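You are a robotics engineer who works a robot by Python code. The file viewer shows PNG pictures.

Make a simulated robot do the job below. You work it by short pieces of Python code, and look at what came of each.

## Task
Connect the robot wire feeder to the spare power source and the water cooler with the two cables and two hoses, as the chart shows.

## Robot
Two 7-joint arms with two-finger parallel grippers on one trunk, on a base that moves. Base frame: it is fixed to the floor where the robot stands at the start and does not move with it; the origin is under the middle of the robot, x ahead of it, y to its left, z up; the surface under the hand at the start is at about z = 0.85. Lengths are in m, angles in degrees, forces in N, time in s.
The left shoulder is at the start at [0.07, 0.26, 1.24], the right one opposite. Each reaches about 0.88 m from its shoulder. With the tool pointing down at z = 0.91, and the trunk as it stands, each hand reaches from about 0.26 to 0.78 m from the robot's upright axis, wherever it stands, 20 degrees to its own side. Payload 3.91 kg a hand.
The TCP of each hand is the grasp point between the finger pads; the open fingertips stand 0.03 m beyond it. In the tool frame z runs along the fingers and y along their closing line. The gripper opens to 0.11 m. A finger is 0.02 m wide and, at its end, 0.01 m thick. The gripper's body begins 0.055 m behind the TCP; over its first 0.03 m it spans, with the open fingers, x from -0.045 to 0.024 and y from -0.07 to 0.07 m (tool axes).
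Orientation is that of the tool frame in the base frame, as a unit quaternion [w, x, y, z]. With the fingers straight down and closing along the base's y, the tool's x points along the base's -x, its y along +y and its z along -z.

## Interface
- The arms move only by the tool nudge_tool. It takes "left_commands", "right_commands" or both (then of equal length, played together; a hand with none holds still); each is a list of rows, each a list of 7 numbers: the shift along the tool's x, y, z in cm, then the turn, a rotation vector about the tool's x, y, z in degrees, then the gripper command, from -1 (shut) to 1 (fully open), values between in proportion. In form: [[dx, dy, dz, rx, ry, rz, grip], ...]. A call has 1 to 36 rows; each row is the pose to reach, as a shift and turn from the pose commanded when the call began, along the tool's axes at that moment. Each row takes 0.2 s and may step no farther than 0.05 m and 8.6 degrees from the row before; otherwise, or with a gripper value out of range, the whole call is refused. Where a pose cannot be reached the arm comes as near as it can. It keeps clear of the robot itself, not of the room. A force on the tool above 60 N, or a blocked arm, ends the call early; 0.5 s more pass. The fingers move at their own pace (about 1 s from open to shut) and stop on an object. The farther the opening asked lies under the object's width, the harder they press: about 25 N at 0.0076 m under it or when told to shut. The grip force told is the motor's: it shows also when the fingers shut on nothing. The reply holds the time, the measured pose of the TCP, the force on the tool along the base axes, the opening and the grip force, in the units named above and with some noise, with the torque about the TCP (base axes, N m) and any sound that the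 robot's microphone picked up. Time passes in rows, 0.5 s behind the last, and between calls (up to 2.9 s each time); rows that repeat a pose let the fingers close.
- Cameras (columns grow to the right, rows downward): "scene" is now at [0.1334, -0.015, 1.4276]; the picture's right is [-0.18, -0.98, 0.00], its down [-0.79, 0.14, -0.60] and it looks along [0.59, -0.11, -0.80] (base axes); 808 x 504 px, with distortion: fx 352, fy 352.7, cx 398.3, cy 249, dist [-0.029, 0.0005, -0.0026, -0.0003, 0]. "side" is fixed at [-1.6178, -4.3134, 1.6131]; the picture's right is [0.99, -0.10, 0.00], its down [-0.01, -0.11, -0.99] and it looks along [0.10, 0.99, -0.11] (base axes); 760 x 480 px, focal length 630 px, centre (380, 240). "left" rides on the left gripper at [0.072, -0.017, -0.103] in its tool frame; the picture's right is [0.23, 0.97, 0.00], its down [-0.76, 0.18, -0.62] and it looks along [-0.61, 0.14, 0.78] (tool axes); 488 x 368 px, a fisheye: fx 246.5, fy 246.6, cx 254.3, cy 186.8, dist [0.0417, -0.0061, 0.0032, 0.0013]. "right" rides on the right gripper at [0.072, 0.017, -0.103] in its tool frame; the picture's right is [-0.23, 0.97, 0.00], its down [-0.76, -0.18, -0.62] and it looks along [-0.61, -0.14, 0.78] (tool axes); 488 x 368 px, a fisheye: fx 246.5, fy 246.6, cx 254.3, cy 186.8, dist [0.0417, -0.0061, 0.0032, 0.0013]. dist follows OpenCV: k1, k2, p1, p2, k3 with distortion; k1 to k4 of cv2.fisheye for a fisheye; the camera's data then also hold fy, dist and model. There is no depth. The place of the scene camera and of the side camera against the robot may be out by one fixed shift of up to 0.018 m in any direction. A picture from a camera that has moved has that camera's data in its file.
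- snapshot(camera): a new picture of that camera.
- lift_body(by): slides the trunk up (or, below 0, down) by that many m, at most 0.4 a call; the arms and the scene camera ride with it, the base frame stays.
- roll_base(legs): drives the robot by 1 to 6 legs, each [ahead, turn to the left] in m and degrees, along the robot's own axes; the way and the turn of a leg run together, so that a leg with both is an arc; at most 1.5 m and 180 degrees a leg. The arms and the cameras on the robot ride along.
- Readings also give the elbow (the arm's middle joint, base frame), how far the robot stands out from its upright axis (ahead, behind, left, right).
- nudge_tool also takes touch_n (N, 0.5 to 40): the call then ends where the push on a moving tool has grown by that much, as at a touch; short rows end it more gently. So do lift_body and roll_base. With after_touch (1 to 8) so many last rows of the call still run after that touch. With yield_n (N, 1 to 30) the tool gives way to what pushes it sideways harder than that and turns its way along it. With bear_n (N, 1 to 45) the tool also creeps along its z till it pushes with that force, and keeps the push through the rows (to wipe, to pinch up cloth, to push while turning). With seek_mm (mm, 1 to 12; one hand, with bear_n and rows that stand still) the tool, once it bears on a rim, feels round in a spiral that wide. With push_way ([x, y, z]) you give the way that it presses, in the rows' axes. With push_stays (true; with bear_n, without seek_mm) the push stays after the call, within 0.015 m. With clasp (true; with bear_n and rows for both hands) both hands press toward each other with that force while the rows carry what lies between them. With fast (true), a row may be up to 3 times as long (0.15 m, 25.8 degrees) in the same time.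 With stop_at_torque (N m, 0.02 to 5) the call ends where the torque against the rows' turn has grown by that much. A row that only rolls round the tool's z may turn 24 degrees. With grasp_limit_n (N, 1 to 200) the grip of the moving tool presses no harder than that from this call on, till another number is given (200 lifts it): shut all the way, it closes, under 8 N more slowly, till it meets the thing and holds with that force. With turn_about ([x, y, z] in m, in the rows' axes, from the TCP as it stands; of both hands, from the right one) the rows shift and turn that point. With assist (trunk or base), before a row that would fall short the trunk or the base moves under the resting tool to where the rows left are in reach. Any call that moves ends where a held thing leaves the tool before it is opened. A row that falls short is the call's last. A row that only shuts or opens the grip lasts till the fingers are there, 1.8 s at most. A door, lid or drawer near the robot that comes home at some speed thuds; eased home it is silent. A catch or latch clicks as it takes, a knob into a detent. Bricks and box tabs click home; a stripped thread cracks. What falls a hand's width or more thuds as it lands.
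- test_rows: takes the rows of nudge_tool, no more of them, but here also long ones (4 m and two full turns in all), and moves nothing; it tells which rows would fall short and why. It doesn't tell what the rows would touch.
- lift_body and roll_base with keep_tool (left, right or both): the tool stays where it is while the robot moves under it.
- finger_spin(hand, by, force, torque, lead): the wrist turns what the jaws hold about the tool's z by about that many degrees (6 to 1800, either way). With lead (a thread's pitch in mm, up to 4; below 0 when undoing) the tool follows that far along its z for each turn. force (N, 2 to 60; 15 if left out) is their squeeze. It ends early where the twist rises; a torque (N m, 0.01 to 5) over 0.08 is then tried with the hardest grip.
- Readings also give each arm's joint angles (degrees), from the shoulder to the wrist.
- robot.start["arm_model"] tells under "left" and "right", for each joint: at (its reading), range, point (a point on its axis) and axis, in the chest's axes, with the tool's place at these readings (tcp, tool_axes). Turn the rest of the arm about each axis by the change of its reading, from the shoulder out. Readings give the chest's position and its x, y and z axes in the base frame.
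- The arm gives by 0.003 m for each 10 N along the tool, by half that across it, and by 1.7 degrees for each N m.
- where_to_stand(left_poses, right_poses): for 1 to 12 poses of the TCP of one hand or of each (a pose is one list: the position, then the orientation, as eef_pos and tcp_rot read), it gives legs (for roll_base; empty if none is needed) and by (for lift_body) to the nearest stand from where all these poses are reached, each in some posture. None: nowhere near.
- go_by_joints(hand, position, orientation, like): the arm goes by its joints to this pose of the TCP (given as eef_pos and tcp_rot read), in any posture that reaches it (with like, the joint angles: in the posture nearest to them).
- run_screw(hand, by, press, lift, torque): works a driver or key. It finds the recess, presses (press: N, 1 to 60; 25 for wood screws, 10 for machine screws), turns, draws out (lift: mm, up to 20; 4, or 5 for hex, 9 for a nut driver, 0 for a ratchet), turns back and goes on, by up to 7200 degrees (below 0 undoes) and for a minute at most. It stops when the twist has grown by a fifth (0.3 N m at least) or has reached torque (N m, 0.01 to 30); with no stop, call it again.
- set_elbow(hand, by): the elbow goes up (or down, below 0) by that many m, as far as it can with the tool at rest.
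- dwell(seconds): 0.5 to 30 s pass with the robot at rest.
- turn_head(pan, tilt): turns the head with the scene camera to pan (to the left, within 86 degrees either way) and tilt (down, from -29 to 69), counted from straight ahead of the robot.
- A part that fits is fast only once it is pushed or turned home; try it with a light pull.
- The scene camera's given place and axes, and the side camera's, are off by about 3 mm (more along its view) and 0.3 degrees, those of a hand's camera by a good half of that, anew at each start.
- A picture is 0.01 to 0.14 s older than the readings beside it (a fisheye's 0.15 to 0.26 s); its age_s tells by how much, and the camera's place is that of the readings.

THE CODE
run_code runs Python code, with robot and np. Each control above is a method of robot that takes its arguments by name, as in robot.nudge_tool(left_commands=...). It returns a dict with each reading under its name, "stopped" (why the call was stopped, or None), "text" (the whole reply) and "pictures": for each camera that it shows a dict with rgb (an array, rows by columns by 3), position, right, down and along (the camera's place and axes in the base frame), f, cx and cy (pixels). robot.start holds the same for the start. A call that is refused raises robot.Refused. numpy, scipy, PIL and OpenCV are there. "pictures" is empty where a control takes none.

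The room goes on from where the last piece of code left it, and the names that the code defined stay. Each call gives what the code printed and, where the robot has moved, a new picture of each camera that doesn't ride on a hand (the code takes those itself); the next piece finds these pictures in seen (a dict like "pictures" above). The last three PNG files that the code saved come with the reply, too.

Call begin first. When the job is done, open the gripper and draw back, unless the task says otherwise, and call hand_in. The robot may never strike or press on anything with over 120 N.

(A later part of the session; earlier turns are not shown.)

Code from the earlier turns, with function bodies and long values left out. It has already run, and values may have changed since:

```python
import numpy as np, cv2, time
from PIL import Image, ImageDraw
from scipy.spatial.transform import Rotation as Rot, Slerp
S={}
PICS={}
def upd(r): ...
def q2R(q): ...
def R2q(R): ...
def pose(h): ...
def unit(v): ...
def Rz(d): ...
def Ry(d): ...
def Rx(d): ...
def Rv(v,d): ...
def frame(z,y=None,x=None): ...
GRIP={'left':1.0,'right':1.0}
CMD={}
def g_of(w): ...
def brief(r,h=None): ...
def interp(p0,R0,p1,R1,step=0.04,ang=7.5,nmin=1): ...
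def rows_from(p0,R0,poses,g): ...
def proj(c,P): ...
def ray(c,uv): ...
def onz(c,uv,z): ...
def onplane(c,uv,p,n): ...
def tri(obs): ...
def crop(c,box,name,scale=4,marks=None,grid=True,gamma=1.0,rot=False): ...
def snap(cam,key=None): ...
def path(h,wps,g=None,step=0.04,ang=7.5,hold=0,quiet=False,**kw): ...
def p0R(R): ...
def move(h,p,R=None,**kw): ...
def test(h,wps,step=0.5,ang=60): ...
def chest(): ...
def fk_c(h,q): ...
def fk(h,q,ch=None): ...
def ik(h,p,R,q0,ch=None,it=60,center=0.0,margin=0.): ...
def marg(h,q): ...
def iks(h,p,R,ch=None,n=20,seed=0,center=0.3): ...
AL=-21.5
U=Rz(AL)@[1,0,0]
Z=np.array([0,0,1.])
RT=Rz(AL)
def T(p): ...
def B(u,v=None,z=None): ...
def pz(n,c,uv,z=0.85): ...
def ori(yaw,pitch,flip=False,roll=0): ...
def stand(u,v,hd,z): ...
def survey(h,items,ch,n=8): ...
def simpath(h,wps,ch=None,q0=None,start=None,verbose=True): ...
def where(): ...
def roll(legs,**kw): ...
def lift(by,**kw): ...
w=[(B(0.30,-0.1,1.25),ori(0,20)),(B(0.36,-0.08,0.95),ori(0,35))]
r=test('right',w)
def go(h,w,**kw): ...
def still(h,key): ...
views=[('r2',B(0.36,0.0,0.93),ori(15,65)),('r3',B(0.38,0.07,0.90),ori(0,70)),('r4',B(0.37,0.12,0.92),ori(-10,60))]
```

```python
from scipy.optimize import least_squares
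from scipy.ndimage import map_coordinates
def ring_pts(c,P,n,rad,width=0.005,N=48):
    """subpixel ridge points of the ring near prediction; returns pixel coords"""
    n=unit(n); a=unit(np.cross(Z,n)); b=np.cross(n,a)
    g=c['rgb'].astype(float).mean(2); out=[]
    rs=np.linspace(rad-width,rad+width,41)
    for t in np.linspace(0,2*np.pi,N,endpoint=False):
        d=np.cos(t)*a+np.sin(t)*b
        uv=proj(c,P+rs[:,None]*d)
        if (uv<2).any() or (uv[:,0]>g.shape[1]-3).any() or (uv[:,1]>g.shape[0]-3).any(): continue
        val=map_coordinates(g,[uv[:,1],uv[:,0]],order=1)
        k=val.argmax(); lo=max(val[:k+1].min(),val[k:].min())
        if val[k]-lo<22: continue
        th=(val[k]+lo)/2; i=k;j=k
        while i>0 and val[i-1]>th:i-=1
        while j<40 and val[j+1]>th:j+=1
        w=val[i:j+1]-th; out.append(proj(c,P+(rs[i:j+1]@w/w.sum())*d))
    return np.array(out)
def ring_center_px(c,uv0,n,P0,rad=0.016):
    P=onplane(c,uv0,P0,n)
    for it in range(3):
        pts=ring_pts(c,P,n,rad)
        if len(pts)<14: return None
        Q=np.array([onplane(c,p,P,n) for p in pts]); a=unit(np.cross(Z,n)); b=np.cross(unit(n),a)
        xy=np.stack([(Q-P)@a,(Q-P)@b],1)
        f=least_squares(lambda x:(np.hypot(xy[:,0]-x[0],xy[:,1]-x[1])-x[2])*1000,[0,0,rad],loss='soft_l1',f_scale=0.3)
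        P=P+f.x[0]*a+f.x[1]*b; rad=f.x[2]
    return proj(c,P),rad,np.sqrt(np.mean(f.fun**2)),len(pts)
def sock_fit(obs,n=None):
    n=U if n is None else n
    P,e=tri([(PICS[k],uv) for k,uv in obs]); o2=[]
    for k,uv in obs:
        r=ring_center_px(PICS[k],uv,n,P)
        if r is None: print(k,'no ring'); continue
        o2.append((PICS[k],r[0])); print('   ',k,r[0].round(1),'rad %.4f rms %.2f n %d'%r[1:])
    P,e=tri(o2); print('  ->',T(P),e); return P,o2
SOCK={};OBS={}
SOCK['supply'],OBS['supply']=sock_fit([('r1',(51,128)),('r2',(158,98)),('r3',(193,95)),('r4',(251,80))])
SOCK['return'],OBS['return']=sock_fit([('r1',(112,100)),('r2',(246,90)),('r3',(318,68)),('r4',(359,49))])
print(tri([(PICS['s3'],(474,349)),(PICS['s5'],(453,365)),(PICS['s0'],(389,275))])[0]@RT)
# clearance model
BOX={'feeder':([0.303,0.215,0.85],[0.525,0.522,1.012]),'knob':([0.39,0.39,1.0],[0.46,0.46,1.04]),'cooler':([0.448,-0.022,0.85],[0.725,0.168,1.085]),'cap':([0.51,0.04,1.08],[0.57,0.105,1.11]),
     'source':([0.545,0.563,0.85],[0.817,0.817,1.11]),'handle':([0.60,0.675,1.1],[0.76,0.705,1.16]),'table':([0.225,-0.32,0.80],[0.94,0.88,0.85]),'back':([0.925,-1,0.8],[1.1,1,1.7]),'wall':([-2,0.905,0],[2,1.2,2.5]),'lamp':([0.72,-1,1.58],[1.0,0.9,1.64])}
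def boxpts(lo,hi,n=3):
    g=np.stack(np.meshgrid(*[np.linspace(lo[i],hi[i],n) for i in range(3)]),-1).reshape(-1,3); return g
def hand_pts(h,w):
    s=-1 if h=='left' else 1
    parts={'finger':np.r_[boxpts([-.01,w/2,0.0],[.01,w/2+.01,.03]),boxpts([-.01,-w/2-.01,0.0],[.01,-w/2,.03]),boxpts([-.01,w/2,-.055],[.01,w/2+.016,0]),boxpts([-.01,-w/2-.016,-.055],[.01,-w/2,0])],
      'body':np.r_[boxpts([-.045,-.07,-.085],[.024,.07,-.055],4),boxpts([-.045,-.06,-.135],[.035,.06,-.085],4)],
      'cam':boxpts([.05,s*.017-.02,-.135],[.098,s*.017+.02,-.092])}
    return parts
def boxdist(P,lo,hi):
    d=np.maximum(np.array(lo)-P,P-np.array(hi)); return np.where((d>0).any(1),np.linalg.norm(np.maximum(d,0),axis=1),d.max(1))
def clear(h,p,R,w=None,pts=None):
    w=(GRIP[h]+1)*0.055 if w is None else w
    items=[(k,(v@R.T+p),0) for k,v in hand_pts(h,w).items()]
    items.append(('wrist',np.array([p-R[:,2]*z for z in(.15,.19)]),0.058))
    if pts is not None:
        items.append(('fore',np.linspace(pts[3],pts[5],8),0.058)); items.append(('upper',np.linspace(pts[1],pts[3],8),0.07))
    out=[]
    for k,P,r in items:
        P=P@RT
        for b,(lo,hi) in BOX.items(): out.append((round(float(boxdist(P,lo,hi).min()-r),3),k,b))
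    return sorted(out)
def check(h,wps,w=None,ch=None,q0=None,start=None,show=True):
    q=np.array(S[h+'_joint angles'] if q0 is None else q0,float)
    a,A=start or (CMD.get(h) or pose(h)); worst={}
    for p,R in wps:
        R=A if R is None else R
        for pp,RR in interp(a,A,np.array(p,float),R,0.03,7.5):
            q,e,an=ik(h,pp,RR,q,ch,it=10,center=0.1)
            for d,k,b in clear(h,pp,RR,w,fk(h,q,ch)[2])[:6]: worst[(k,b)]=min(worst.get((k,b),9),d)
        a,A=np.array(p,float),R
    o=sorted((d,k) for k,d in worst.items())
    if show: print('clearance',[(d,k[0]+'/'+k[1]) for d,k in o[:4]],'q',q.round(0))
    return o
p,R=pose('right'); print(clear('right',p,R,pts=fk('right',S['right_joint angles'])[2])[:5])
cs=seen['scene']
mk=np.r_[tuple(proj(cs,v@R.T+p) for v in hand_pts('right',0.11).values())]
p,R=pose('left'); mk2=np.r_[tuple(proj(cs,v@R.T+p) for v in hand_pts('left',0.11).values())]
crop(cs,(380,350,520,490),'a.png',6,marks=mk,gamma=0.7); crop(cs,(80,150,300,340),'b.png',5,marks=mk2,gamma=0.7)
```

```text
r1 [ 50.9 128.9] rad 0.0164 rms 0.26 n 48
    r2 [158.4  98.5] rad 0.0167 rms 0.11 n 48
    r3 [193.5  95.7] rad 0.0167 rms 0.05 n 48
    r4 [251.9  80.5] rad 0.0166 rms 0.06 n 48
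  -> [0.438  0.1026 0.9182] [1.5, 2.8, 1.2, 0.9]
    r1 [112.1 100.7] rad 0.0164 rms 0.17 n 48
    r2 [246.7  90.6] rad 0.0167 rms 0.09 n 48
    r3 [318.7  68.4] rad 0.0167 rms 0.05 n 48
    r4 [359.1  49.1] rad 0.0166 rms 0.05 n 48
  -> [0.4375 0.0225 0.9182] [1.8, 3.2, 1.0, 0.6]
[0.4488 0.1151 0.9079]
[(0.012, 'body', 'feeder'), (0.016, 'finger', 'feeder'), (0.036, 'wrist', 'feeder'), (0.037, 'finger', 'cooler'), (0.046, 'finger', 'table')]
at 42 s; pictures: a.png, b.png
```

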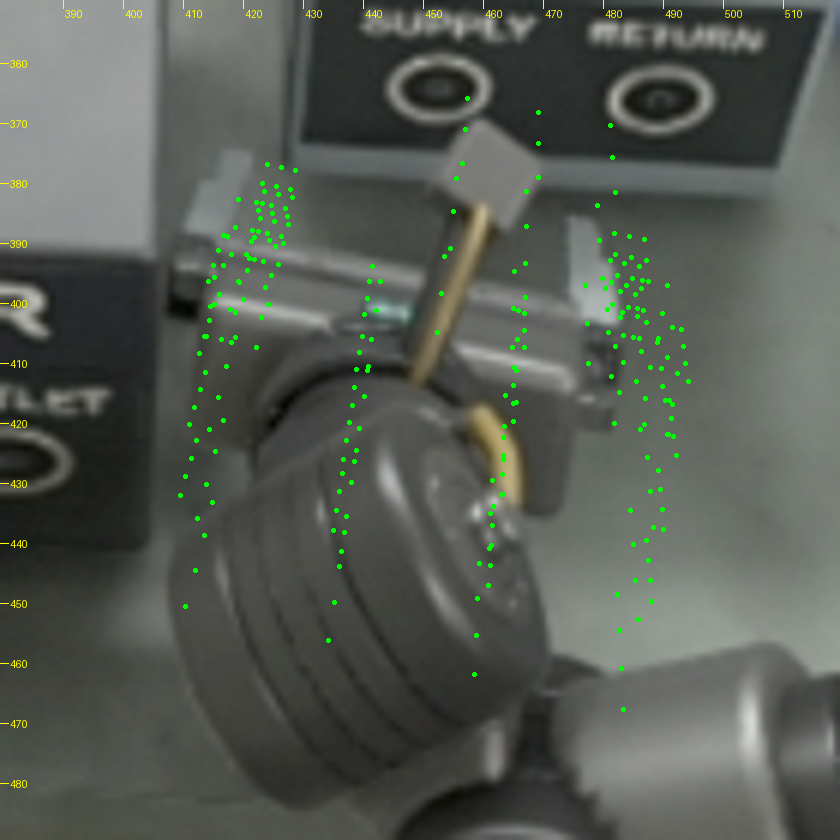

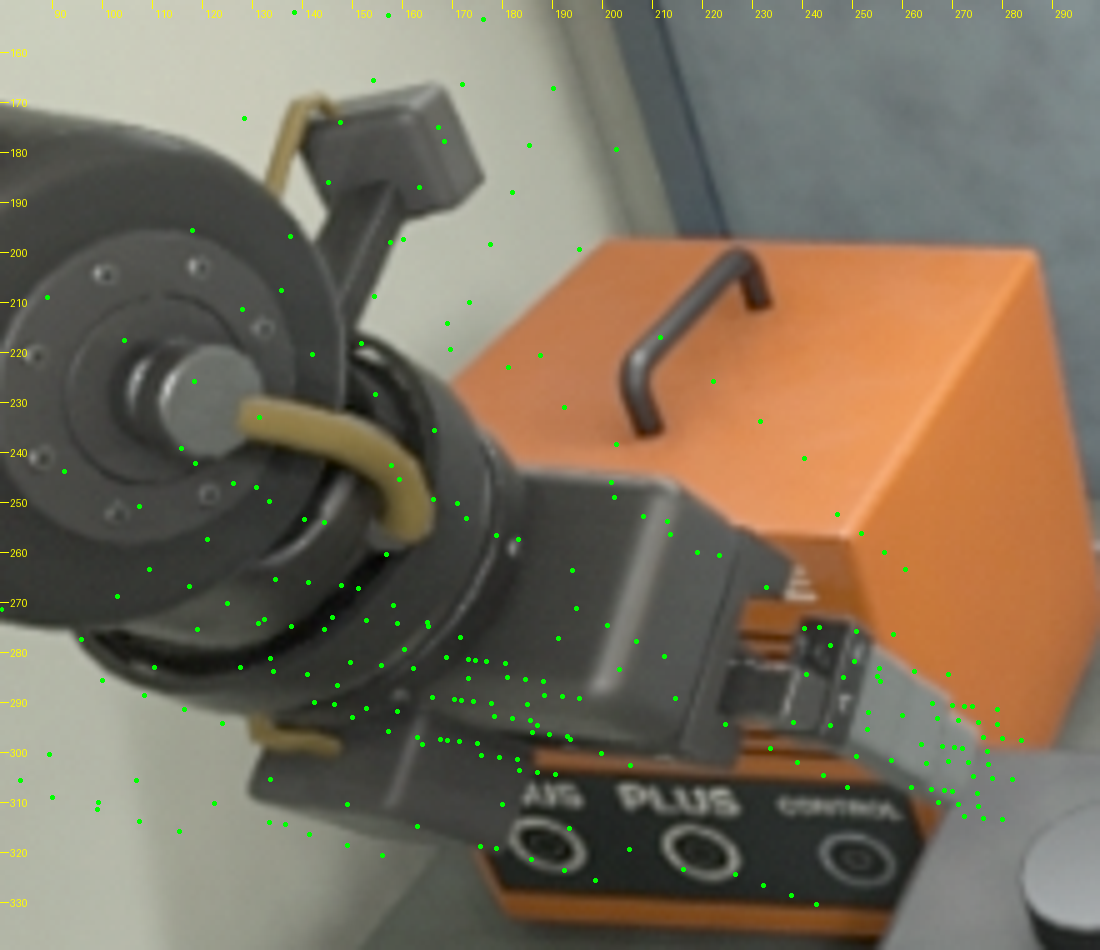

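```python
for k in BOX:
    if k in('feeder','knob','cooler','cap','source','handle'):
        lo,hi=BOX[k]; BOX[k]=([lo[0]-0.011,lo[1]-0.012,lo[2]],[hi[0],hi[1]-0.005,hi[2]+0.01])
go('right',[(B(0.35,0.06,0.96),ori(0,55))],quiet=True)
roll([[-0.15,0]])
views=[('r5',B(0.21,0.22,0.93),ori(20,65)),('r6',B(0.23,0.29,0.92),ori(0,70)),('r7',B(0.22,0.30,0.93),ori(10,70)@Rz(50)),('r8',B(0.22,0.26,0.95),ori(10,70)@Rz(-45)),('r9',B(0.24,0.30,0.95),ori(5,45))]
check('right',[(p,R) for k,p,R in views])
simpath('right',[(p,R) for k,p,R in views])
test('right',[(p,R) for k,p,R in views])
```

```text
t=45.1 stopped=None
  left p=[0.258, 0.3725, 1.2774] q=[0.065, 0.936, -0.213, 0.271] F=[0.6, 0.0, -0.4] T=[0.0, 0.01, -0.01] open=0.1102 gf=0.1 j=[160.3, 24.9, -146.9, 143.9, -38.9, -5.4, 6.8]
  right p=[0.2103, -0.0122, 0.9597] q=[0.085, 0.872, -0.165, 0.452] F=[-0.4, 0.4, -0.2] T=[0.0, 0.0, -0.03] open=0.1102 gf=0.1 j=[50.8, 27.4, -103.6, 109.9, 55.3, -77.1, -133.5]
stand [-0.3403  0.2114 -1.6   ] chest z 1.3412
clearance [(0.013, 'finger/feeder'), (0.017, 'finger/table'), (0.068, 'body/feeder'), (0.076, 'cam/feeder')] q [  44.   -5.  -75.   78.    2.  -78. -112.]
   [0.21 0.22 0.93] [  50.   13. -108.   93.   43.  -57. -125.] minmarg 33 err [0.   0.01] elbow [ 0.   -0.12  1.09]
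   [0.23 0.29 0.92] [  47.  -10. -114.   62.   60.  -70. -124.] minmarg 13 err [0.    0.005] elbow [-0.02  0.04  1.08]
   [0.22 0.3  0.93] [ 36.  -6. -94.  71.  58. -50. -98.] minmarg 13 err [0.    0.005] elbow [-0.06  0.01  1.04]
   [0.22 0.26 0.95] [  69.   -4. -133.   87.   32.  -80. -128.] minmarg 14 err [0.    0.008] elbow [ 0.07 -0.02  1.19]
   [0.24 0.3  0.95] [  47.   -4.  -75.   78.   -8.  -78. -101.] minmarg 19 err [0.    0.006] elbow [ 0.   -0.    1.09]
every row is in reach
at 45 s; pictures: scene, side
```

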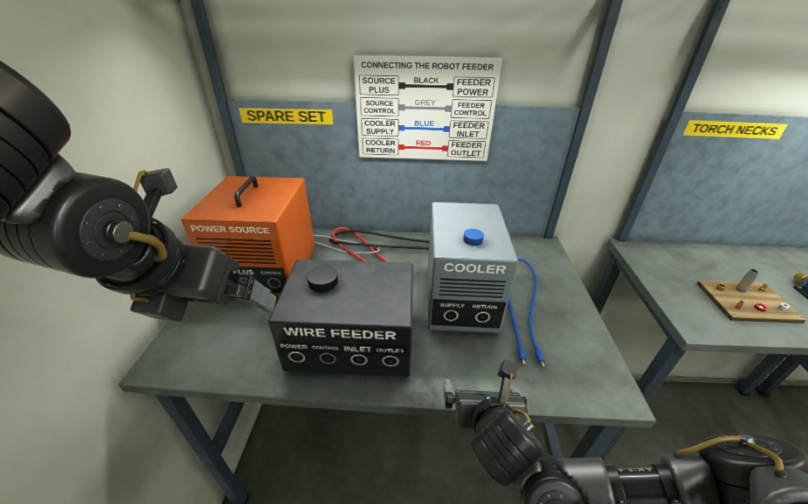

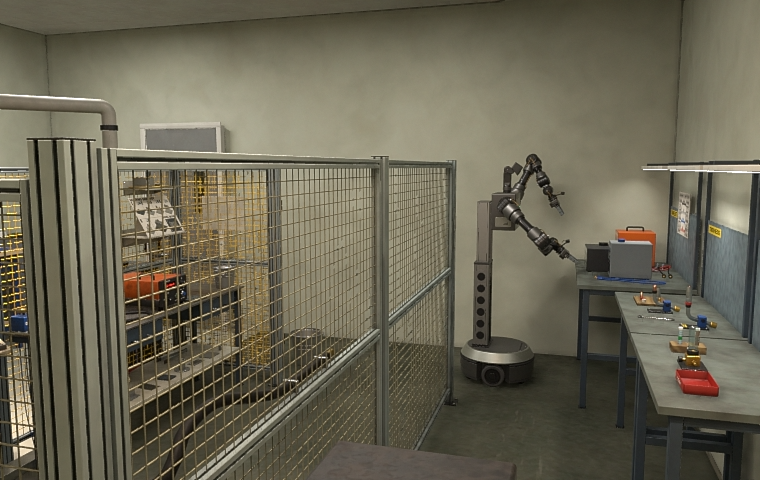

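```python
PICS['s6']=seen['scene']
views=[('r5',B(0.20,0.22,0.93),ori(20,65)),('r6',B(0.215,0.29,0.92),ori(0,70)),('r7',B(0.20,0.30,0.955),ori(10,70)@Rz(50)),('r8',B(0.20,0.26,0.96),ori(10,70)@Rz(-45)),('r9',B(0.225,0.30,0.95),ori(5,48))]
check('right',[(p,R) for k,p,R in views])
for k,p,R in views:
    go('right',[(p,R)],quiet=True); c=still('right',k); print(S['right_joint angles'],T(S['right_elbow']))
def sheet(keys,name,cols=3,box=None,scale=1.0,gamma=0.8):
    ims=[crop(PICS[k],box,None,scale,gamma=gamma) for k in keys]; w,h=ims[0].size
    M=Image.new('RGB',(w*min(cols,len(ims)),h*((len(ims)+cols-1)//cols)))
    for i,I in enumerate(ims): M.paste(I,((i%cols)*w,(i//cols)*h))
    M.save(name)
sheet(['r5','r6','r7','r8','r9'],'a.png')
```

```text
clearance [(0.031, 'finger/feeder'), (0.041, 'finger/table'), (0.086, 'body/feeder'), (0.09, 'body/table')] q [  45.   -3.  -82.   81.   12.  -79. -114.]
[48.8, 12.9, -107.7, 93.6, 46.0, -57.1, -129.3] [-0.0045 -0.1157  1.0851]
[43.8, -10.7, -111.4, 62.7, 67.8, -67.0, -134.8] [-0.0326  0.0384  1.069 ]
[36.9, -5.6, -96.0, 77.7, 67.1, -53.9, -106.1] [-0.0528  0.007   1.041 ]
[65.6, -4.9, -136.0, 87.0, 61.0, -81.7, -154.1] [ 0.0574 -0.0123  1.1678]
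[39.7, -6.8, -79.3, 78.5, 36.9, -75.9, -141.9] [-0.0339  0.0137  1.0593]
at 57 s; pictures: scene, side, a.png
```

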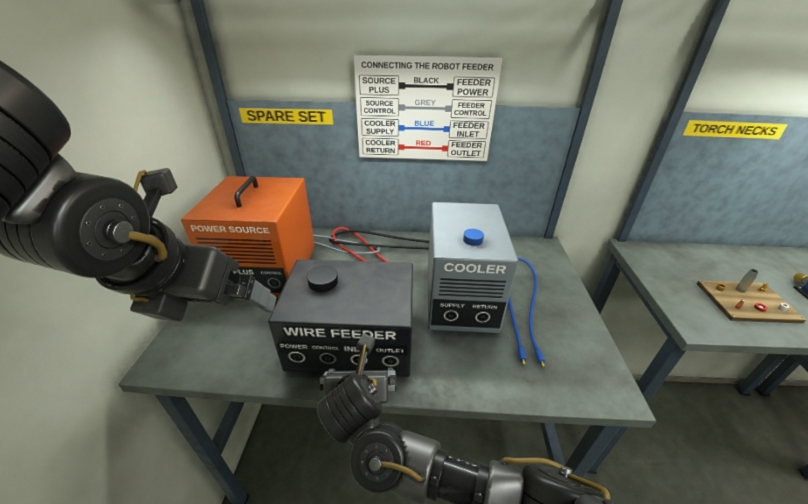

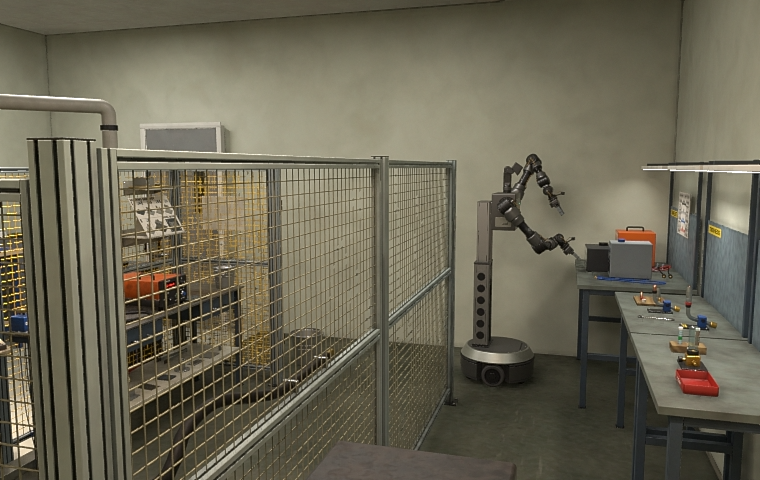

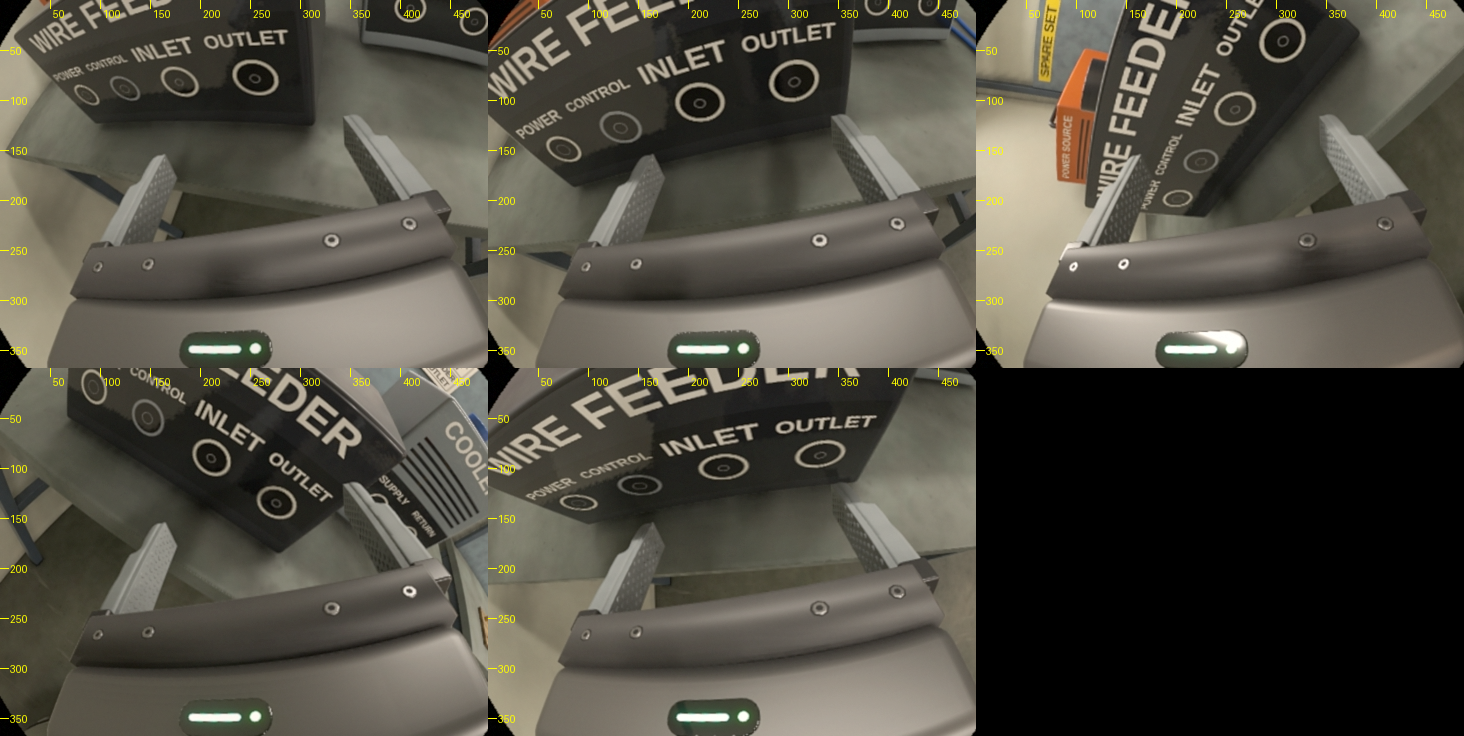

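```python
SOCK['outlet'],OBS['outlet']=sock_fit([('r5',(255,78)),('r6',(306,80)),('r7',(307,41)),('r8',(276,134)),('r9',(332,86))])
SOCK['inlet'],OBS['inlet']=sock_fit([('r5',(179,82)),('r6',(212,103)),('r7',(259,109)),('r8',(211,90)),('r9',(235,99))])
SOCK['fctl'],OBS['fctl']=sock_fit([('r5',(124,88)),('r6',(132,128)),('r7',(224,161)),('r8',(148,49)),('r9',(152,117))])
SOCK['power'],OBS['power']=sock_fit([('r5',(87,95)),('r6',(75,150)),('r7',(201,198)),('r8',(94,19)),('r9',(90,134))])
go('right',[(B(0.2,0.1,1.0),ori(0,45)),(B(0.2,-0.1,1.1),ori(0,35))],quiet=True)
viewsL=[('l3',B(0.20,0.50,0.95),ori(-20,65)),('l4',B(0.215,0.43,0.92),ori(0,70)),('l5',B(0.20,0.40,0.955),ori(-10,70)@Rz(-50)),('l6',B(0.20,0.45,0.96),ori(-10,70)@Rz(45)),('l7',B(0.225,0.40,0.95),ori(-5,48))]
w=[(B(0.22,0.52,1.15),ori(-10,45))]+[(p,R) for k,p,R in viewsL]
check('left',w); simpath('left',w); test('left',w)
```

```text
r5 [254.8  78.1] rad 0.0169 rms 0.10 n 48
    r6 [305.9  81.5] rad 0.0166 rms 0.07 n 48
    r7 [306.6  40.6] rad 0.0167 rms 0.05 n 48
    r8 [275.9 134.8] rad 0.0166 rms 0.10 n 48
    r9 [331.8  86.5] rad 0.0168 rms 0.18 n 48
  -> [0.2923 0.244  0.9171] [1.4, 1.1, 1.2, 0.9, 1.0]
    r5 [179.   81.9] rad 0.0168 rms 0.12 n 48
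    r6 [211.5 102.8] rad 0.0166 rms 0.09 n 48
    r7 [258.9 109. ] rad 0.0166 rms 0.08 n 48
    r8 [210.7  89.8] rad 0.0166 rms 0.08 n 48
    r9 [235.2  99.5] rad 0.0168 rms 0.21 n 48
  -> [0.2912 0.3143 0.9171] [1.2, 1.0, 1.1, 0.6, 0.2]
    r5 [124.4  88.4] rad 0.0167 rms 0.16 n 48
    r6 [132.1 127.5] rad 0.0164 rms 0.11 n 48
    r7 [224.6 161.3] rad 0.0165 rms 0.14 n 48
    r8 [147.   49.6] rad 0.0165 rms 0.07 n 48
    r9 [151.4 117.3] rad 0.0167 rms 0.21 n 48
  -> [0.2899 0.3842 0.9173] [1.0, 0.7, 0.9, 0.4, 0.4]
    r5 [86.1 94.8] rad 0.0169 rms 0.23 n 48
    r6 [ 75.1 149.3] rad 0.0167 rms 0.17 n 48
    r7 [201.2 198.4] rad 0.0167 rms 0.23 n 48
    r8 [93.1 18.5] rad 0.0168 rms 0.09 n 37
    r9 [ 90.3 134.6] rad 0.0171 rms 0.38 n 48
  -> [0.2886 0.4535 0.9176] [0.9, 0.5, 0.8, 0.3, 0.7]
clearance [(0.031, 'finger/feeder'), (0.038, 'upper/wall'), (0.041, 'finger/table'), (0.05, 'fore/wall')] q [ 44.  42. -74. 112. -19. -67. -86.]
   [0.22 0.52 1.15] [ 102.   61. -104.  127.  -56.  -35.  -41.] minmarg 1 err [0.   0.01] elbow [-0.05  0.78  1.38]
   [0.2  0.5  0.95] [  38.   60.  -89.  111.   27.  -29. -120.] minmarg 17 err [0.    0.001] elbow [-0.12  0.78  1.17]
   [0.215 0.43  0.92 ] [  28.   36.  -84.  102.   61.  -45. -146.] minmarg 23 err [0.    0.007] elbow [-0.1   0.66  1.06]
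   [0.2   0.4   0.955] [  21.   38.  -70.  112.   46.  -42. -101.] minmarg 25 err [0.    0.006] elbow [-0.14  0.67  1.05]
   [0.2  0.45 0.96] [  63.   41. -136.  111.   75.  -50. -172.] minmarg 0 err [0.    0.015] elbow [-0.    0.69  1.18]
   [0.225 0.4   0.95 ] [ 43.  42. -72. 112. -19. -67. -88.] minmarg 4 err [0.    0.015] elbow [-0.04  0.69  1.13]
every row is in reach
at 62 s; pictures: scene, side
```

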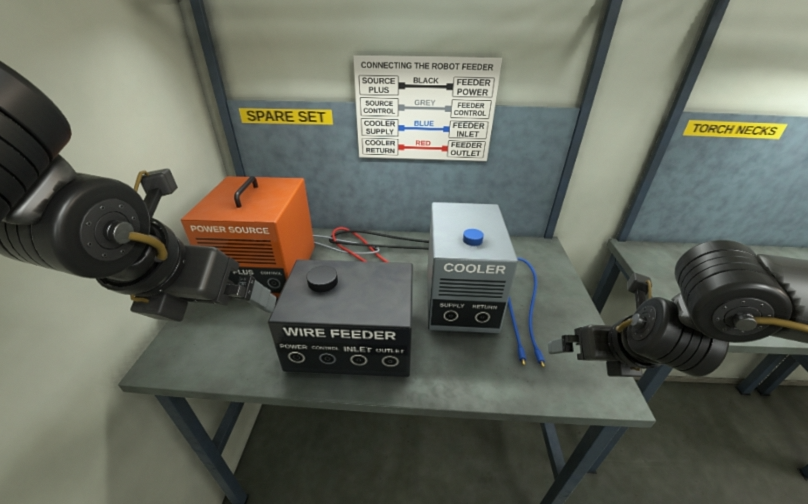

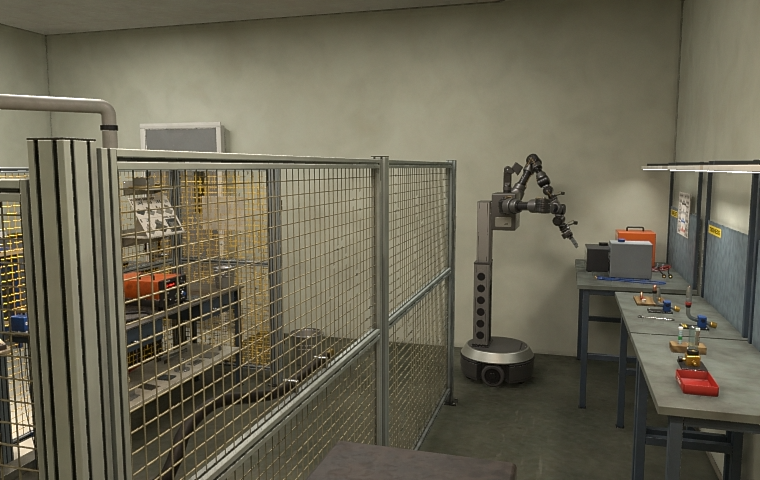

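```python
def elb(h): 
    print(h,'j',S[h+'_joint angles'],'elbow',T(S[h+'_elbow']).round(3),'left extent v %.3f'%(where()[1]+S['stands out'][2]))
viewsL=[('l3',B(0.225,0.38,0.96),ori(-5,48)),('l4',B(0.215,0.41,0.92),ori(0,70)),('l5',B(0.20,0.36,0.955),ori(-10,70)@Rz(-50)),('l6',B(0.20,0.42,0.96),ori(0,65)@Rz(35)),('l7',B(0.21,0.45,0.95),ori(-12,62))]
w0=[(B(0.25,0.36,1.2),ori(-5,35)),(B(0.22,0.36,1.06),ori(-5,42))]
w=w0+[(p,R) for k,p,R in viewsL]
check('left',w); simpath('left',w)
for x in w0: go('left',[x],quiet=True); elb('left')
for k,p,R in viewsL:
    go('left',[(p,R)],quiet=True); c=still('left',k); elb('left')
sheet([v[0] for v in viewsL],'a.png')
```

```text
clearance [(0.032, 'finger/feeder'), (0.041, 'finger/table'), (0.086, 'body/feeder'), (0.09, 'body/table')] q [  49.   51. -103.  113.   37.  -48. -120.]
   [0.25 0.36 1.2 ] [ 118.   25. -113.  115.  -67.  -17.   -6.] minmarg 4 err [0.   0.01] elbow [0.06 0.59 1.5 ]
   [0.22 0.36 1.06] [  97.   24. -115.  120.  -67.  -48.   -1.] minmarg 17 err [0.    0.004] elbow [0.1  0.59 1.37]
   [0.225 0.38  0.96 ] [  73.   36. -108.  112.  -32.  -65.  -47.] minmarg 21 err [0.    0.004] elbow [0.05 0.65 1.24]
   [0.215 0.41  0.92 ] [  43.   33. -110.  100.   76.  -53. -140.] minmarg 6 err [0.    0.007] elbow [-0.04  0.64  1.09]
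   [0.2   0.36  0.955] [  22.   32.  -73.  110.   51.  -44. -107.] minmarg 15 err [0.    0.007] elbow [-0.12  0.64  1.03]
   [0.2  0.42 0.96] [  59.   34. -129.  111.   84.  -66. -172.] minmarg 0 err [0.005 0.903] elbow [0.01 0.65 1.16]
   [0.21 0.45 0.95] [  44.   51.  -96.  113.   35.  -48. -121.] minmarg 5 err [0.    0.026] elbow [-0.08  0.74  1.15]
left j [125.4, 20.7, -125.8, 115.2, -55.1, -13.6, -3.1] elbow [0.045 0.569 1.534] left extent v 0.657
left j [103.7, 20.1, -126.6, 120.1, -57.6, -45.6, 2.1] elbow [0.097 0.563 1.405] left extent v 0.652
left j [85.1, 28.4, -127.3, 111.9, -30.6, -62.8, -30.4] elbow [0.084 0.614 1.294] left extent v 0.707
left j [29.5, 33.8, -86.9, 101.7, 64.7, -46.2, -148.3] elbow [-0.09   0.647  1.052] left extent v 0.723
left j [25.8, 33.0, -79.2, 110.1, 55.6, -44.9, -105.5] elbow [-0.11   0.64   1.046] left extent v 0.721
NOT MOVED: left hand would fall short: row 2 (row 2: joint 5, 7 at its end (1 is at the shoulder); short by 0.004 m and 6.0 degrees; another posture of the arm reaches the last pose; with assist the robot looks for a place from which the rows are in reach)
Traceback (most recent call last):
  File "code18", line 10, in <module>
    go('left',[(p,R)],quiet=True); c=still('left',k); elb('left')
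    ~~^^^^^^^^^^^^^^^^^^^^^^^^^^^
  File "code13", line 10, in go
    print('NOT MOVED:',t); raise RuntimeError('unreachable')
                           ^^^^^^^^^^^^^^^^^^^^^^^^^^^^^^^^^
RuntimeError: unreachable
at 73 s; pictures: scene, side
```

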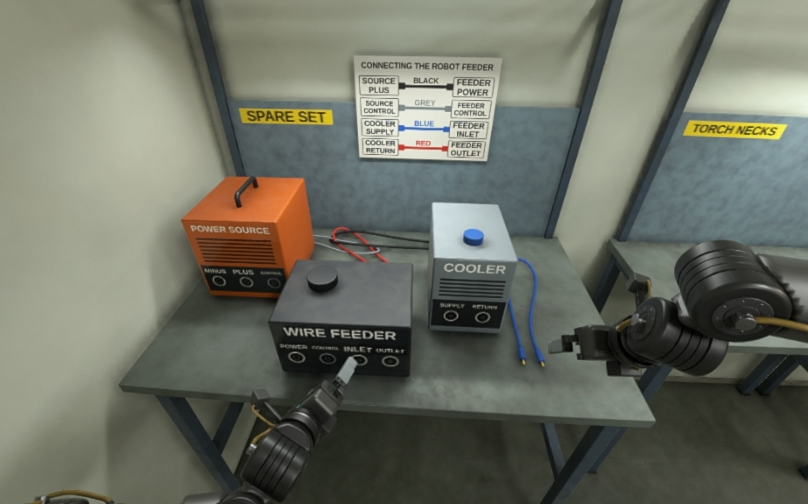

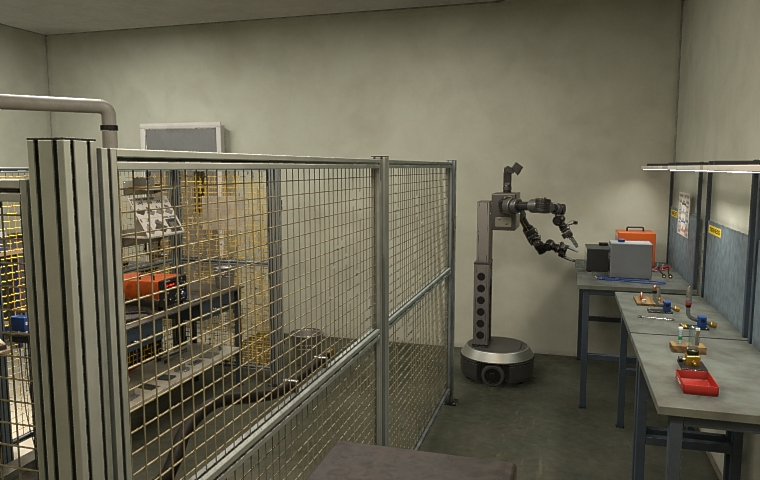

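```python
PICS['s7']=seen['scene']
viewsL=[('l7',B(0.21,0.45,0.95),ori(-15,60)),('l6',B(0.21,0.45,0.97),ori(-15,48)@Rz(30))]
check('left',[(p,R) for k,p,R in viewsL])
for k,p,R in viewsL:
    go('left',[(p,R)],quiet=True); c=still('left',k); elb('left')
sheet(['l3','l4','l5','l6','l7'],'a.png')
def auto_obs(name,keys,n=None,P=None):
    n=U if n is None else n; P=SOCK[name] if P is None else P; o=[]
    for k in keys:
        c=PICS[k]; uv=proj(c,P)
        if not(10<uv[0]<478 and 8<uv[1]<215): continue
        r=ring_center_px(c,uv,n,P,0.0166)
        if r is None or r[2]>0.4 or abs(r[1]-0.0167)>0.001 or r[3]<30: print(name,k,'bad',r); continue
        o.append((c,r[0]))
    return o
OBSL={}
for nm in('outlet','inlet','fctl','power'):
    OBSL[nm]=auto_obs(nm,['l3','l4','l5','l6','l7']); P,e=tri(OBSL[nm]); print(nm,T(P),e)
```

```text
clearance [(0.021, 'finger/feeder'), (0.045, 'finger/table'), (0.077, 'body/feeder'), (0.083, 'upper/wall')] q [  52.   54.  -83.  117.  -18.  -52. -117.]
left j [40.2, 52.6, -87.1, 113.1, 23.3, -45.8, -118.9] elbow [-0.09   0.745  1.149] left extent v 0.822
left j [55.2, 54.2, -88.1, 117.0, -15.7, -52.1, -116.0] elbow [-0.051  0.752  1.2  ] left extent v 0.827
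outlet [0.2959 0.2426 0.9158] [0.8, 0.9, 2.1, 1.4, 0.4]
inlet [0.2952 0.3136 0.9158] [0.8, 0.8, 2.4, 2.0, 0.4]
fctl [0.2942 0.3848 0.916 ] [0.6, 0.8, 2.7, 2.5, 0.6]
power [0.2924 0.4551 0.9175] [0.7, 1.3, 2.3, 0.7]
at 78 s; pictures: scene, side, a.png
```

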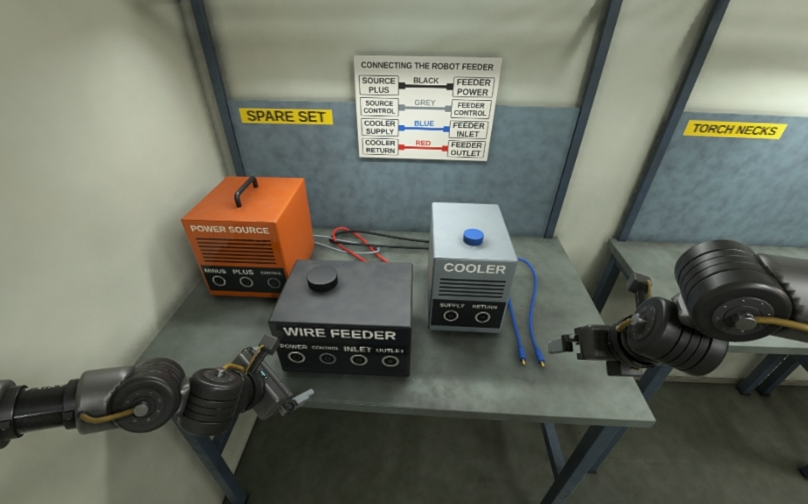

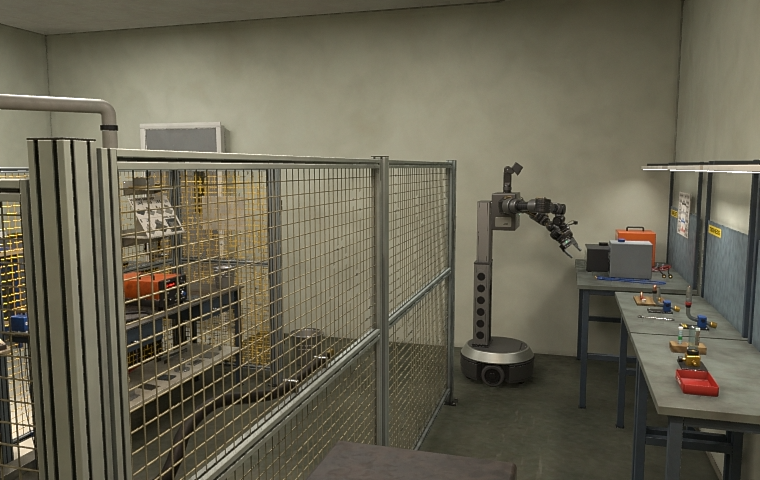

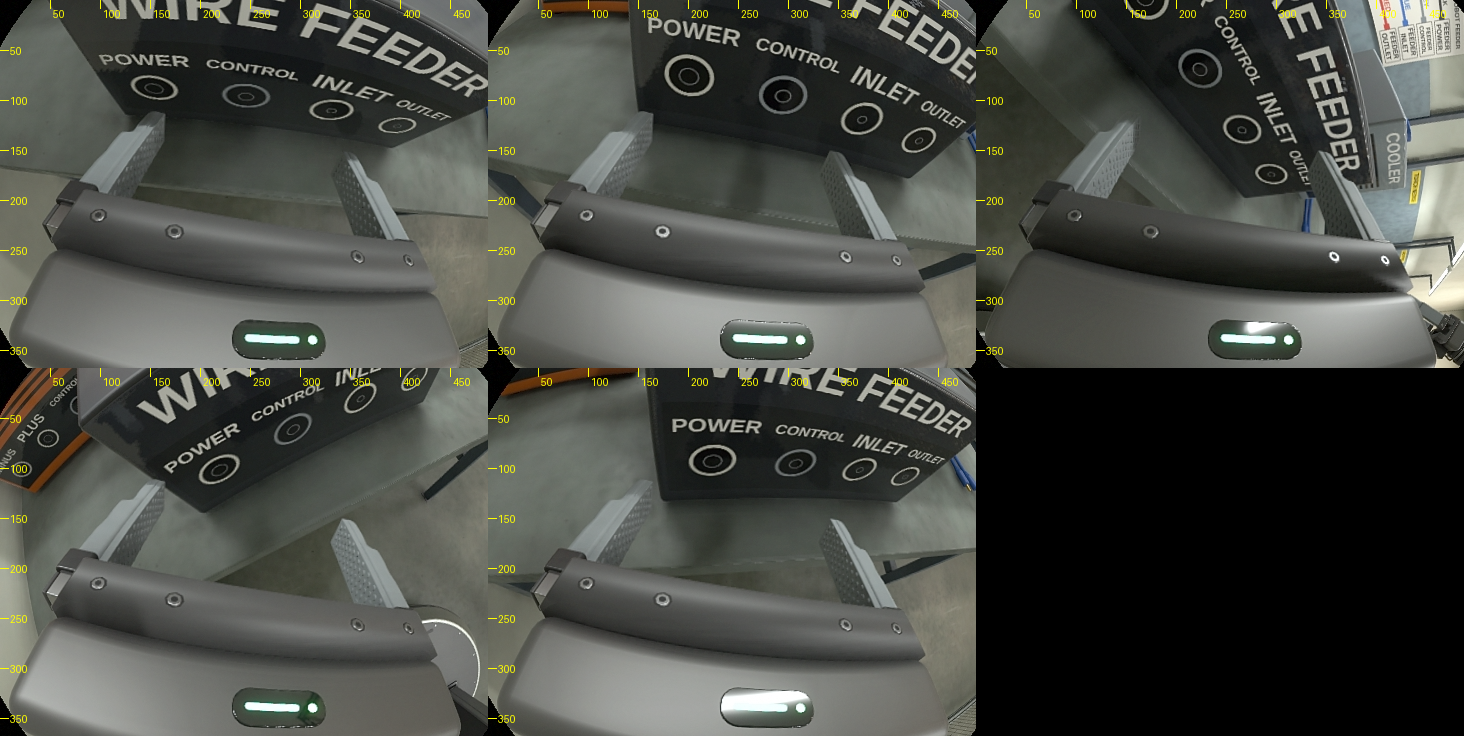

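```python
def corr(c,x):
    M=np.stack([c['right'],c['down'],c['along']],1); u_,s_,vt=np.linalg.svd(M); M=u_@vt
    M2=M@Rot.from_rotvec(np.radians(x[3:6])).as_matrix()
    d=dict(c); d['position']=c['position']+M@(np.array(x[:3])/1000); d['right'],d['down'],d['along']=M2.T; return d
ALLOBS=[('right',nm,c,uv) for nm in OBS for c,uv in OBS[nm]]+[('left',nm,c,uv) for nm in OBSL for c,uv in OBSL[nm]]
def BA(ALLOBS,names):
    def res(x,pri=True):
        cal={'left':x[:6],'right':x[6:12]}; P={n:x[12+3*i:15+3*i]/1000 for i,n in enumerate(names)}
        r=np.concatenate([(proj(corr(c,cal[h]),P[n])-uv)/0.4 for h,n,c,uv in ALLOBS])
        return np.r_[r,x[:3]/2,x[3:6]/0.2,x[6:9]/2,x[9:12]/0.2] if pri else r*0.4
    x0=np.r_[np.zeros(12),np.concatenate([SOCK[n]*1000 for n in names])]
    f=least_squares(res,x0,loss='soft_l1'); sd=np.sqrt(np.diag(np.linalg.inv(f.jac.T@f.jac)))
    print('left',f.x[:6].round(2),sd[:6].round(2)); print('right',f.x[6:12].round(2),sd[6:12].round(2))
    r=res(f.x,False).reshape(-1,2); print('rms px',np.sqrt((r**2).mean()),'max',np.abs(r).max())
    P={n:f.x[12+3*i:15+3*i]/1000 for i,n in enumerate(names)}
    for i,n in enumerate(names): print(n,T(P[n]),sd[12+3*i:15+3*i].round(2))
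    return {'left':f.x[:6],'right':f.x[6:12]},P,r
CAL,PS,r=BA(ALLOBS,list(SOCK))
print(r.round(1).T)
```

```text
left [ 1.29  1.96  1.27 -0.19  0.24 -0.24] [0.93 0.79 0.69 0.2  0.21 0.14]
right [ 1.05  0.1   1.1   0.11  0.04 -0.14] [0.61 0.69 0.65 0.17 0.14 0.12]
rms px 0.6757859780587137 max 3.400728062051485
supply [0.4377 0.1014 0.9182] [0.64 0.4  0.58]
return [0.4377 0.0218 0.9181] [0.47 0.39 0.53]
outlet [0.2924 0.2434 0.9171] [0.53 0.41 0.45]
inlet [0.2914 0.3134 0.9168] [0.48 0.28 0.36]
fctl [0.2905 0.3835 0.9165] [0.46 0.29 0.34]
power [0.2895 0.4534 0.9162] [0.52 0.35 0.44]
[[ 0.6 -1.9  0.8 -0.2  0.5 -1.5  0.3 -0.1 -0.5  0.5  0.2  0.3 -1.1 -0.4  0.4  0.2  0.1 -0.4 -0.3  0.1  0.1 -0.2  0.1 -0.2 -0.   0.1 -0.3  0.4 -0.6 -0.2  0.3
   0.2  0.1 -0.6  0.   0.2  0.   0.2 -0.5  0.1  0.1 -0.1  0.2 -0.2  0.1 -0.1  0.3]
 [ 0.2 -2.6 -0.   0.2  0.1 -3.4  0.2 -0.  -1.7  0.4  0.   0.6 -0.1 -1.4  0.4  0.2  0.4 -0.4 -1.2  0.3  0.3  0.3 -0.8 -0.9  0.3  0.4  0.4 -1.  -0.5  0.1  0.5
  -0.1 -0.1 -0.4  0.1  0.7  0.2 -0.2 -0.2  0.   0.8  0.2 -0.3  0.  -0.1  0.3 -0.6]]
at 78 s; pictures: none, as the robot has not moved
```

```python
SOCK.update(PS)
_snap=snap
def snap(cam,key=None):
    p=_snap(cam)
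    if cam in CAL:
        raw=p; p=corr(p,CAL[cam]); p['raw']=raw
    if key: PICS[key]=p
    return p
r1=corr(PICS['r1'],CAL['right']); r4=corr(PICS['r4'],CAL['right']); r2=corr(PICS['r2'],CAL['right']); r3=corr(PICS['r3'],CAL['right'])
print('plug1 front',(lambda x:(T(x[0]),x[1]))(tri([(r1,(257.5,177)),(r4,(480,143))])))
print('cooler corner',(lambda x:(T(x[0]),x[1]))(tri([(r1,(196,100)),(r4,(396,87)),(r3,(382,120)),(r2,(319,136))])))
for z in(0.858,0.868):
  for nm,uv in [('tip1',(259,196)),('front1',(257.5,177)),('back1',(253,137)),('tip2',(311.5,194)),('front2',(308,174.5)),('back2',(301,134))]: print(z,nm,T(onz(r1,uv,z)))
def best(h,p,R,ch,n=6):
    qs=[q for q in iks(h,p,R,ch,n=n) if q[1]<110 and q[2]<60]
    return qs[0] if qs else None
t0=time.time()
for h in('right','left'):
  for u in(-0.1,0.0,0.1):
    for hd in(0,-30,-55):
      for z in(1.2,1.35):
        ch=stand(u,0.21,hd,z); q=best(h,B(0.385,-0.09,0.88),ori(184,38),ch)
        if q is not None and marg(h,q)>3: print(h,u,hd,z,q.round(0),round(marg(h,q)),T(fk(h,q,ch)[2][3]).round(2))
print(time.time()-t0)
```

```text
plug1 front (array([ 0.3565, -0.0732,  0.8642]), [0.1, 0.1])
cooler corner (array([ 0.4381, -0.0303,  0.8603]), [1.1, 1.2, 1.7, 2.0])
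0.858 tip1 [ 0.3395 -0.0707  0.858 ]
0.858 front1 [ 0.3564 -0.0725  0.858 ]
0.858 back1 [ 0.392  -0.0751  0.858 ]
0.858 tip2 [ 0.3332 -0.1168  0.858 ]
0.858 front2 [ 0.3506 -0.1167  0.858 ]
0.858 back2 [ 0.3866 -0.1172  0.858 ]
0.868 tip1 [ 0.3404 -0.072   0.868 ]
0.868 front1 [ 0.3565 -0.0737  0.868 ]
0.868 back1 [ 0.3905 -0.0762  0.868 ]
0.868 tip2 [ 0.3344 -0.116   0.868 ]
0.868 front2 [ 0.351  -0.1158  0.868 ]
0.868 back2 [ 0.3853 -0.1163  0.868 ]
right -0.1 0 1.2 [  98.   16. -139.   69.  -80.   50.  125.] 4 [ 0.34 -0.13  1.23]
right 0.0 0 1.2 [  98.   31. -127.  101.  -76.   34.  147.] 8 [ 0.41 -0.23  1.23]
right 0.0 0 1.35 [  76.   26. -122.   78.  -76.   24.  136.] 8 [ 0.41 -0.19  1.25]
right 0.1 0 1.2 [  95.   41. -121.  124.  -74.   25.  165.] 7 [ 0.47 -0.28  1.21]
right 0.1 0 1.35 [  71.   36. -117.  102.  -74.   11.  151.] 10 [ 0.47 -0.25  1.23]
right 0.1 -30 1.2 [  99.   -4. -128.   90.  -75.   40.  140.] 9 [ 0.38 -0.19  1.24]
right 0.1 -30 1.35 [  77.   -9. -131.   65.  -79.   29.  127.] 5 [ 0.38 -0.16  1.25]
left -0.1 -55 1.2 [  95.   35. -122.   83.  -47.   43. -156.] 16 [0.5  0.15 1.21]
left -0.1 -55 1.35 [  80.   26. -132.   64.  -30.   46. -158.] 14 [0.47 0.11 1.27]
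left 0.0 -30 1.2 [  94.   -6. -127.   67.  -35.   52. -146.] 17 [0.48 0.16 1.21]
left 0.0 -30 1.35 [  76.  -15. -142.   44.  -24.   57. -149.] 5 [0.43 0.13 1.24]
left 0.0 -55 1.2 [  87.   35. -106.   98.  -51.   27. -144.] 28 [0.6  0.15 1.17]
left 0.0 -55 1.35 [  75.   27. -118.   80.  -38.   27. -154.] 18 [0.57 0.12 1.25]
left 0.1 -30 1.2 [  90.   -6. -113.   81.  -44.   35. -140.] 17 [0.58 0.15 1.19]
left 0.1 -30 1.35 [  75.  -13. -127.   60.  -37.   37. -151.] 10 [0.53 0.13 1.24]
left 0.1 -55 1.2 [  81.   30.  -98.  109.  -52.   14. -132.] 32 [0.68 0.12 1.14]
left 0.1 -55 1.35 [  69.   24. -109.   90.  -42.   12. -147.] 25 [0.65 0.1  1.21]
14.02653169631958
at 78 s; pictures: none, as the robot has not moved
```

```python
BOX['table']=([0.212,-0.33,0.80],[0.93,0.87,0.857]); BOX['wall']=([-2,0.895,0],[2,1.2,2.5]); BOX['back']=([0.912,-1,0.8],[1.1,1,1.7])
w=[(B(0.2,0.38,1.06),ori(-10,42)),(B(0.2,0.36,1.27),ori(-5,25))]
check('left',w)
for x in w: go('left',[x],quiet=True); elb('left')
w=[(B(0.15,-0.12,1.25),ori(-20,10))]
check('right',w); go('right',w,quiet=True); elb('right')
roll([[0.33,0]])
w=[(B(0.42,-0.13,1.2),ori(-90,0)),(B(0.40,-0.11,1.10),ori(-176,10)),(B(0.40,-0.10,0.97),ori(-176,36))]
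check('right',w); simpath('right',w); test('right',w)
```

```text
clearance [(0.026, 'finger/feeder'), (0.086, 'upper/wall'), (0.087, 'body/feeder'), (0.087, 'finger/table')] q [ 129.   25. -110.  116.  -70.    5.   -3.]
left j [81.5, 34.2, -92.1, 125.4, -81.2, -51.4, -10.8] elbow [0.069 0.644 1.287] left extent v 0.723
left j [129.7, 25.1, -111.4, 117.1, -69.2, 4.9, -2.3] elbow [0.021 0.59  1.56 ] left extent v 0.677
clearance [(0.218, 'finger/cooler'), (0.237, 'finger/table'), (0.265, 'body/cooler'), (0.267, 'finger/feeder')] q [ 131.   41. -118.  115.  -78.   18.   -2.]
right j [134.6, 39.8, -122.7, 115.7, -73.6, 18.9, -1.1] elbow [-0.057 -0.28   1.543] left extent v 0.677
t=85.7 stopped=None
  left p=[0.6215, 0.1334, 1.2675] q=[0.05, 0.951, -0.221, 0.21] F=[0.0, -0.7, -0.2] T=[-0.02, -0.02, -0.01] open=0.1102 gf=0.0 j=[129.7, 25.0, -111.4, 116.8, -69.3, 5.3, -2.5]
  right p=[0.398, -0.2949, 1.2485] q=[0.03, 0.931, -0.354, 0.082] F=[0.5, 0.0, 0.2] T=[0.02, 0.01, -0.01] open=0.1102 gf=0.0 j=[134.6, 39.8, -122.7, 115.7, -73.6, 18.9, -1.1]
stand [-0.0114  0.202  -1.8   ] chest z 1.3409
clearance [(-0.01, 'body/cooler'), (0.001, 'finger/cooler'), (0.002, 'wrist/cooler'), (0.007, 'fore/cooler')] q [  91.   26. -126.   88.  -76.   32.  141.]
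   [ 0.42 -0.13  1.2 ] [ 129.   46. -120.  124.  -75.   21.   72.] minmarg 9 err [0.    0.002] elbow [ 0.28 -0.32  1.51]
   [ 0.4  -0.11  1.1 ] [ 112.   42. -119.  121.  -73.   16.  160.] minmarg 9 err [0.    0.007] elbow [ 0.33 -0.3   1.44]
   [ 0.4  -0.1   0.97] [  91.   26. -126.   88.  -76.   32.  141.] minmarg 8 err [0.    0.006] elbow [ 0.4  -0.21  1.33]
every row is in reach
at 86 s; pictures: scene, side
```

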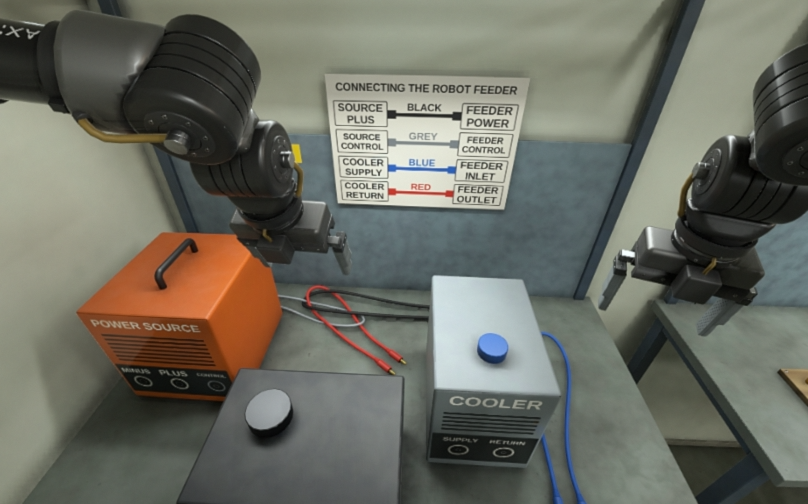

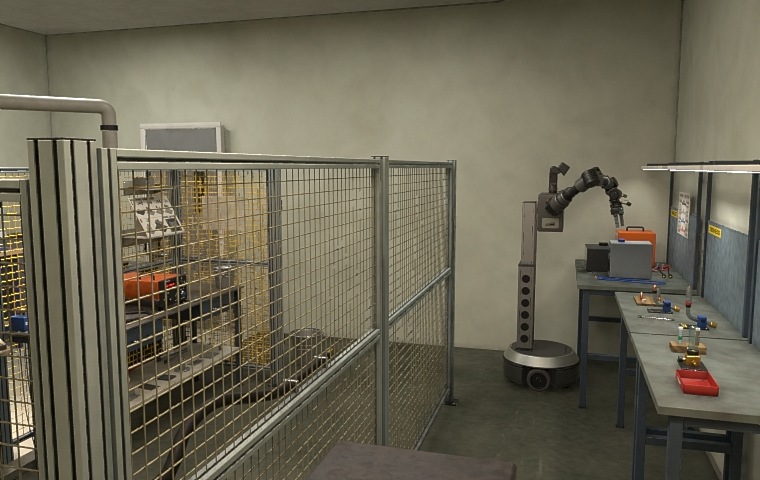

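```python
upd(robot.turn_head(pan=-15,tilt=60))
w=[(B(0.42,-0.19,1.05),ori(0,0)),(B(0.38,-0.19,0.905),ori(0,0))]
check('right',w,w=0.03); simpath('right',w); test('right',w)
```

```text
clearance [(0.018, 'finger/table'), (0.086, 'body/cooler'), (0.102, 'finger/cooler'), (0.103, 'body/table')] q [  78.   56. -111.  111.  -63.  -17.  -39.]
   [ 0.42 -0.19  1.05] [ 105.   55. -118.  117.  -72.    1.  -31.] minmarg 10 err [0.    0.002] elbow [ 0.28 -0.36  1.39]
   [ 0.38  -0.19   0.905] [  76.   56. -109.  111.  -64.  -18.  -39.] minmarg 13 err [0.    0.002] elbow [ 0.27 -0.37  1.27]
every row is in reach
at 87 s; pictures: scene, side
```

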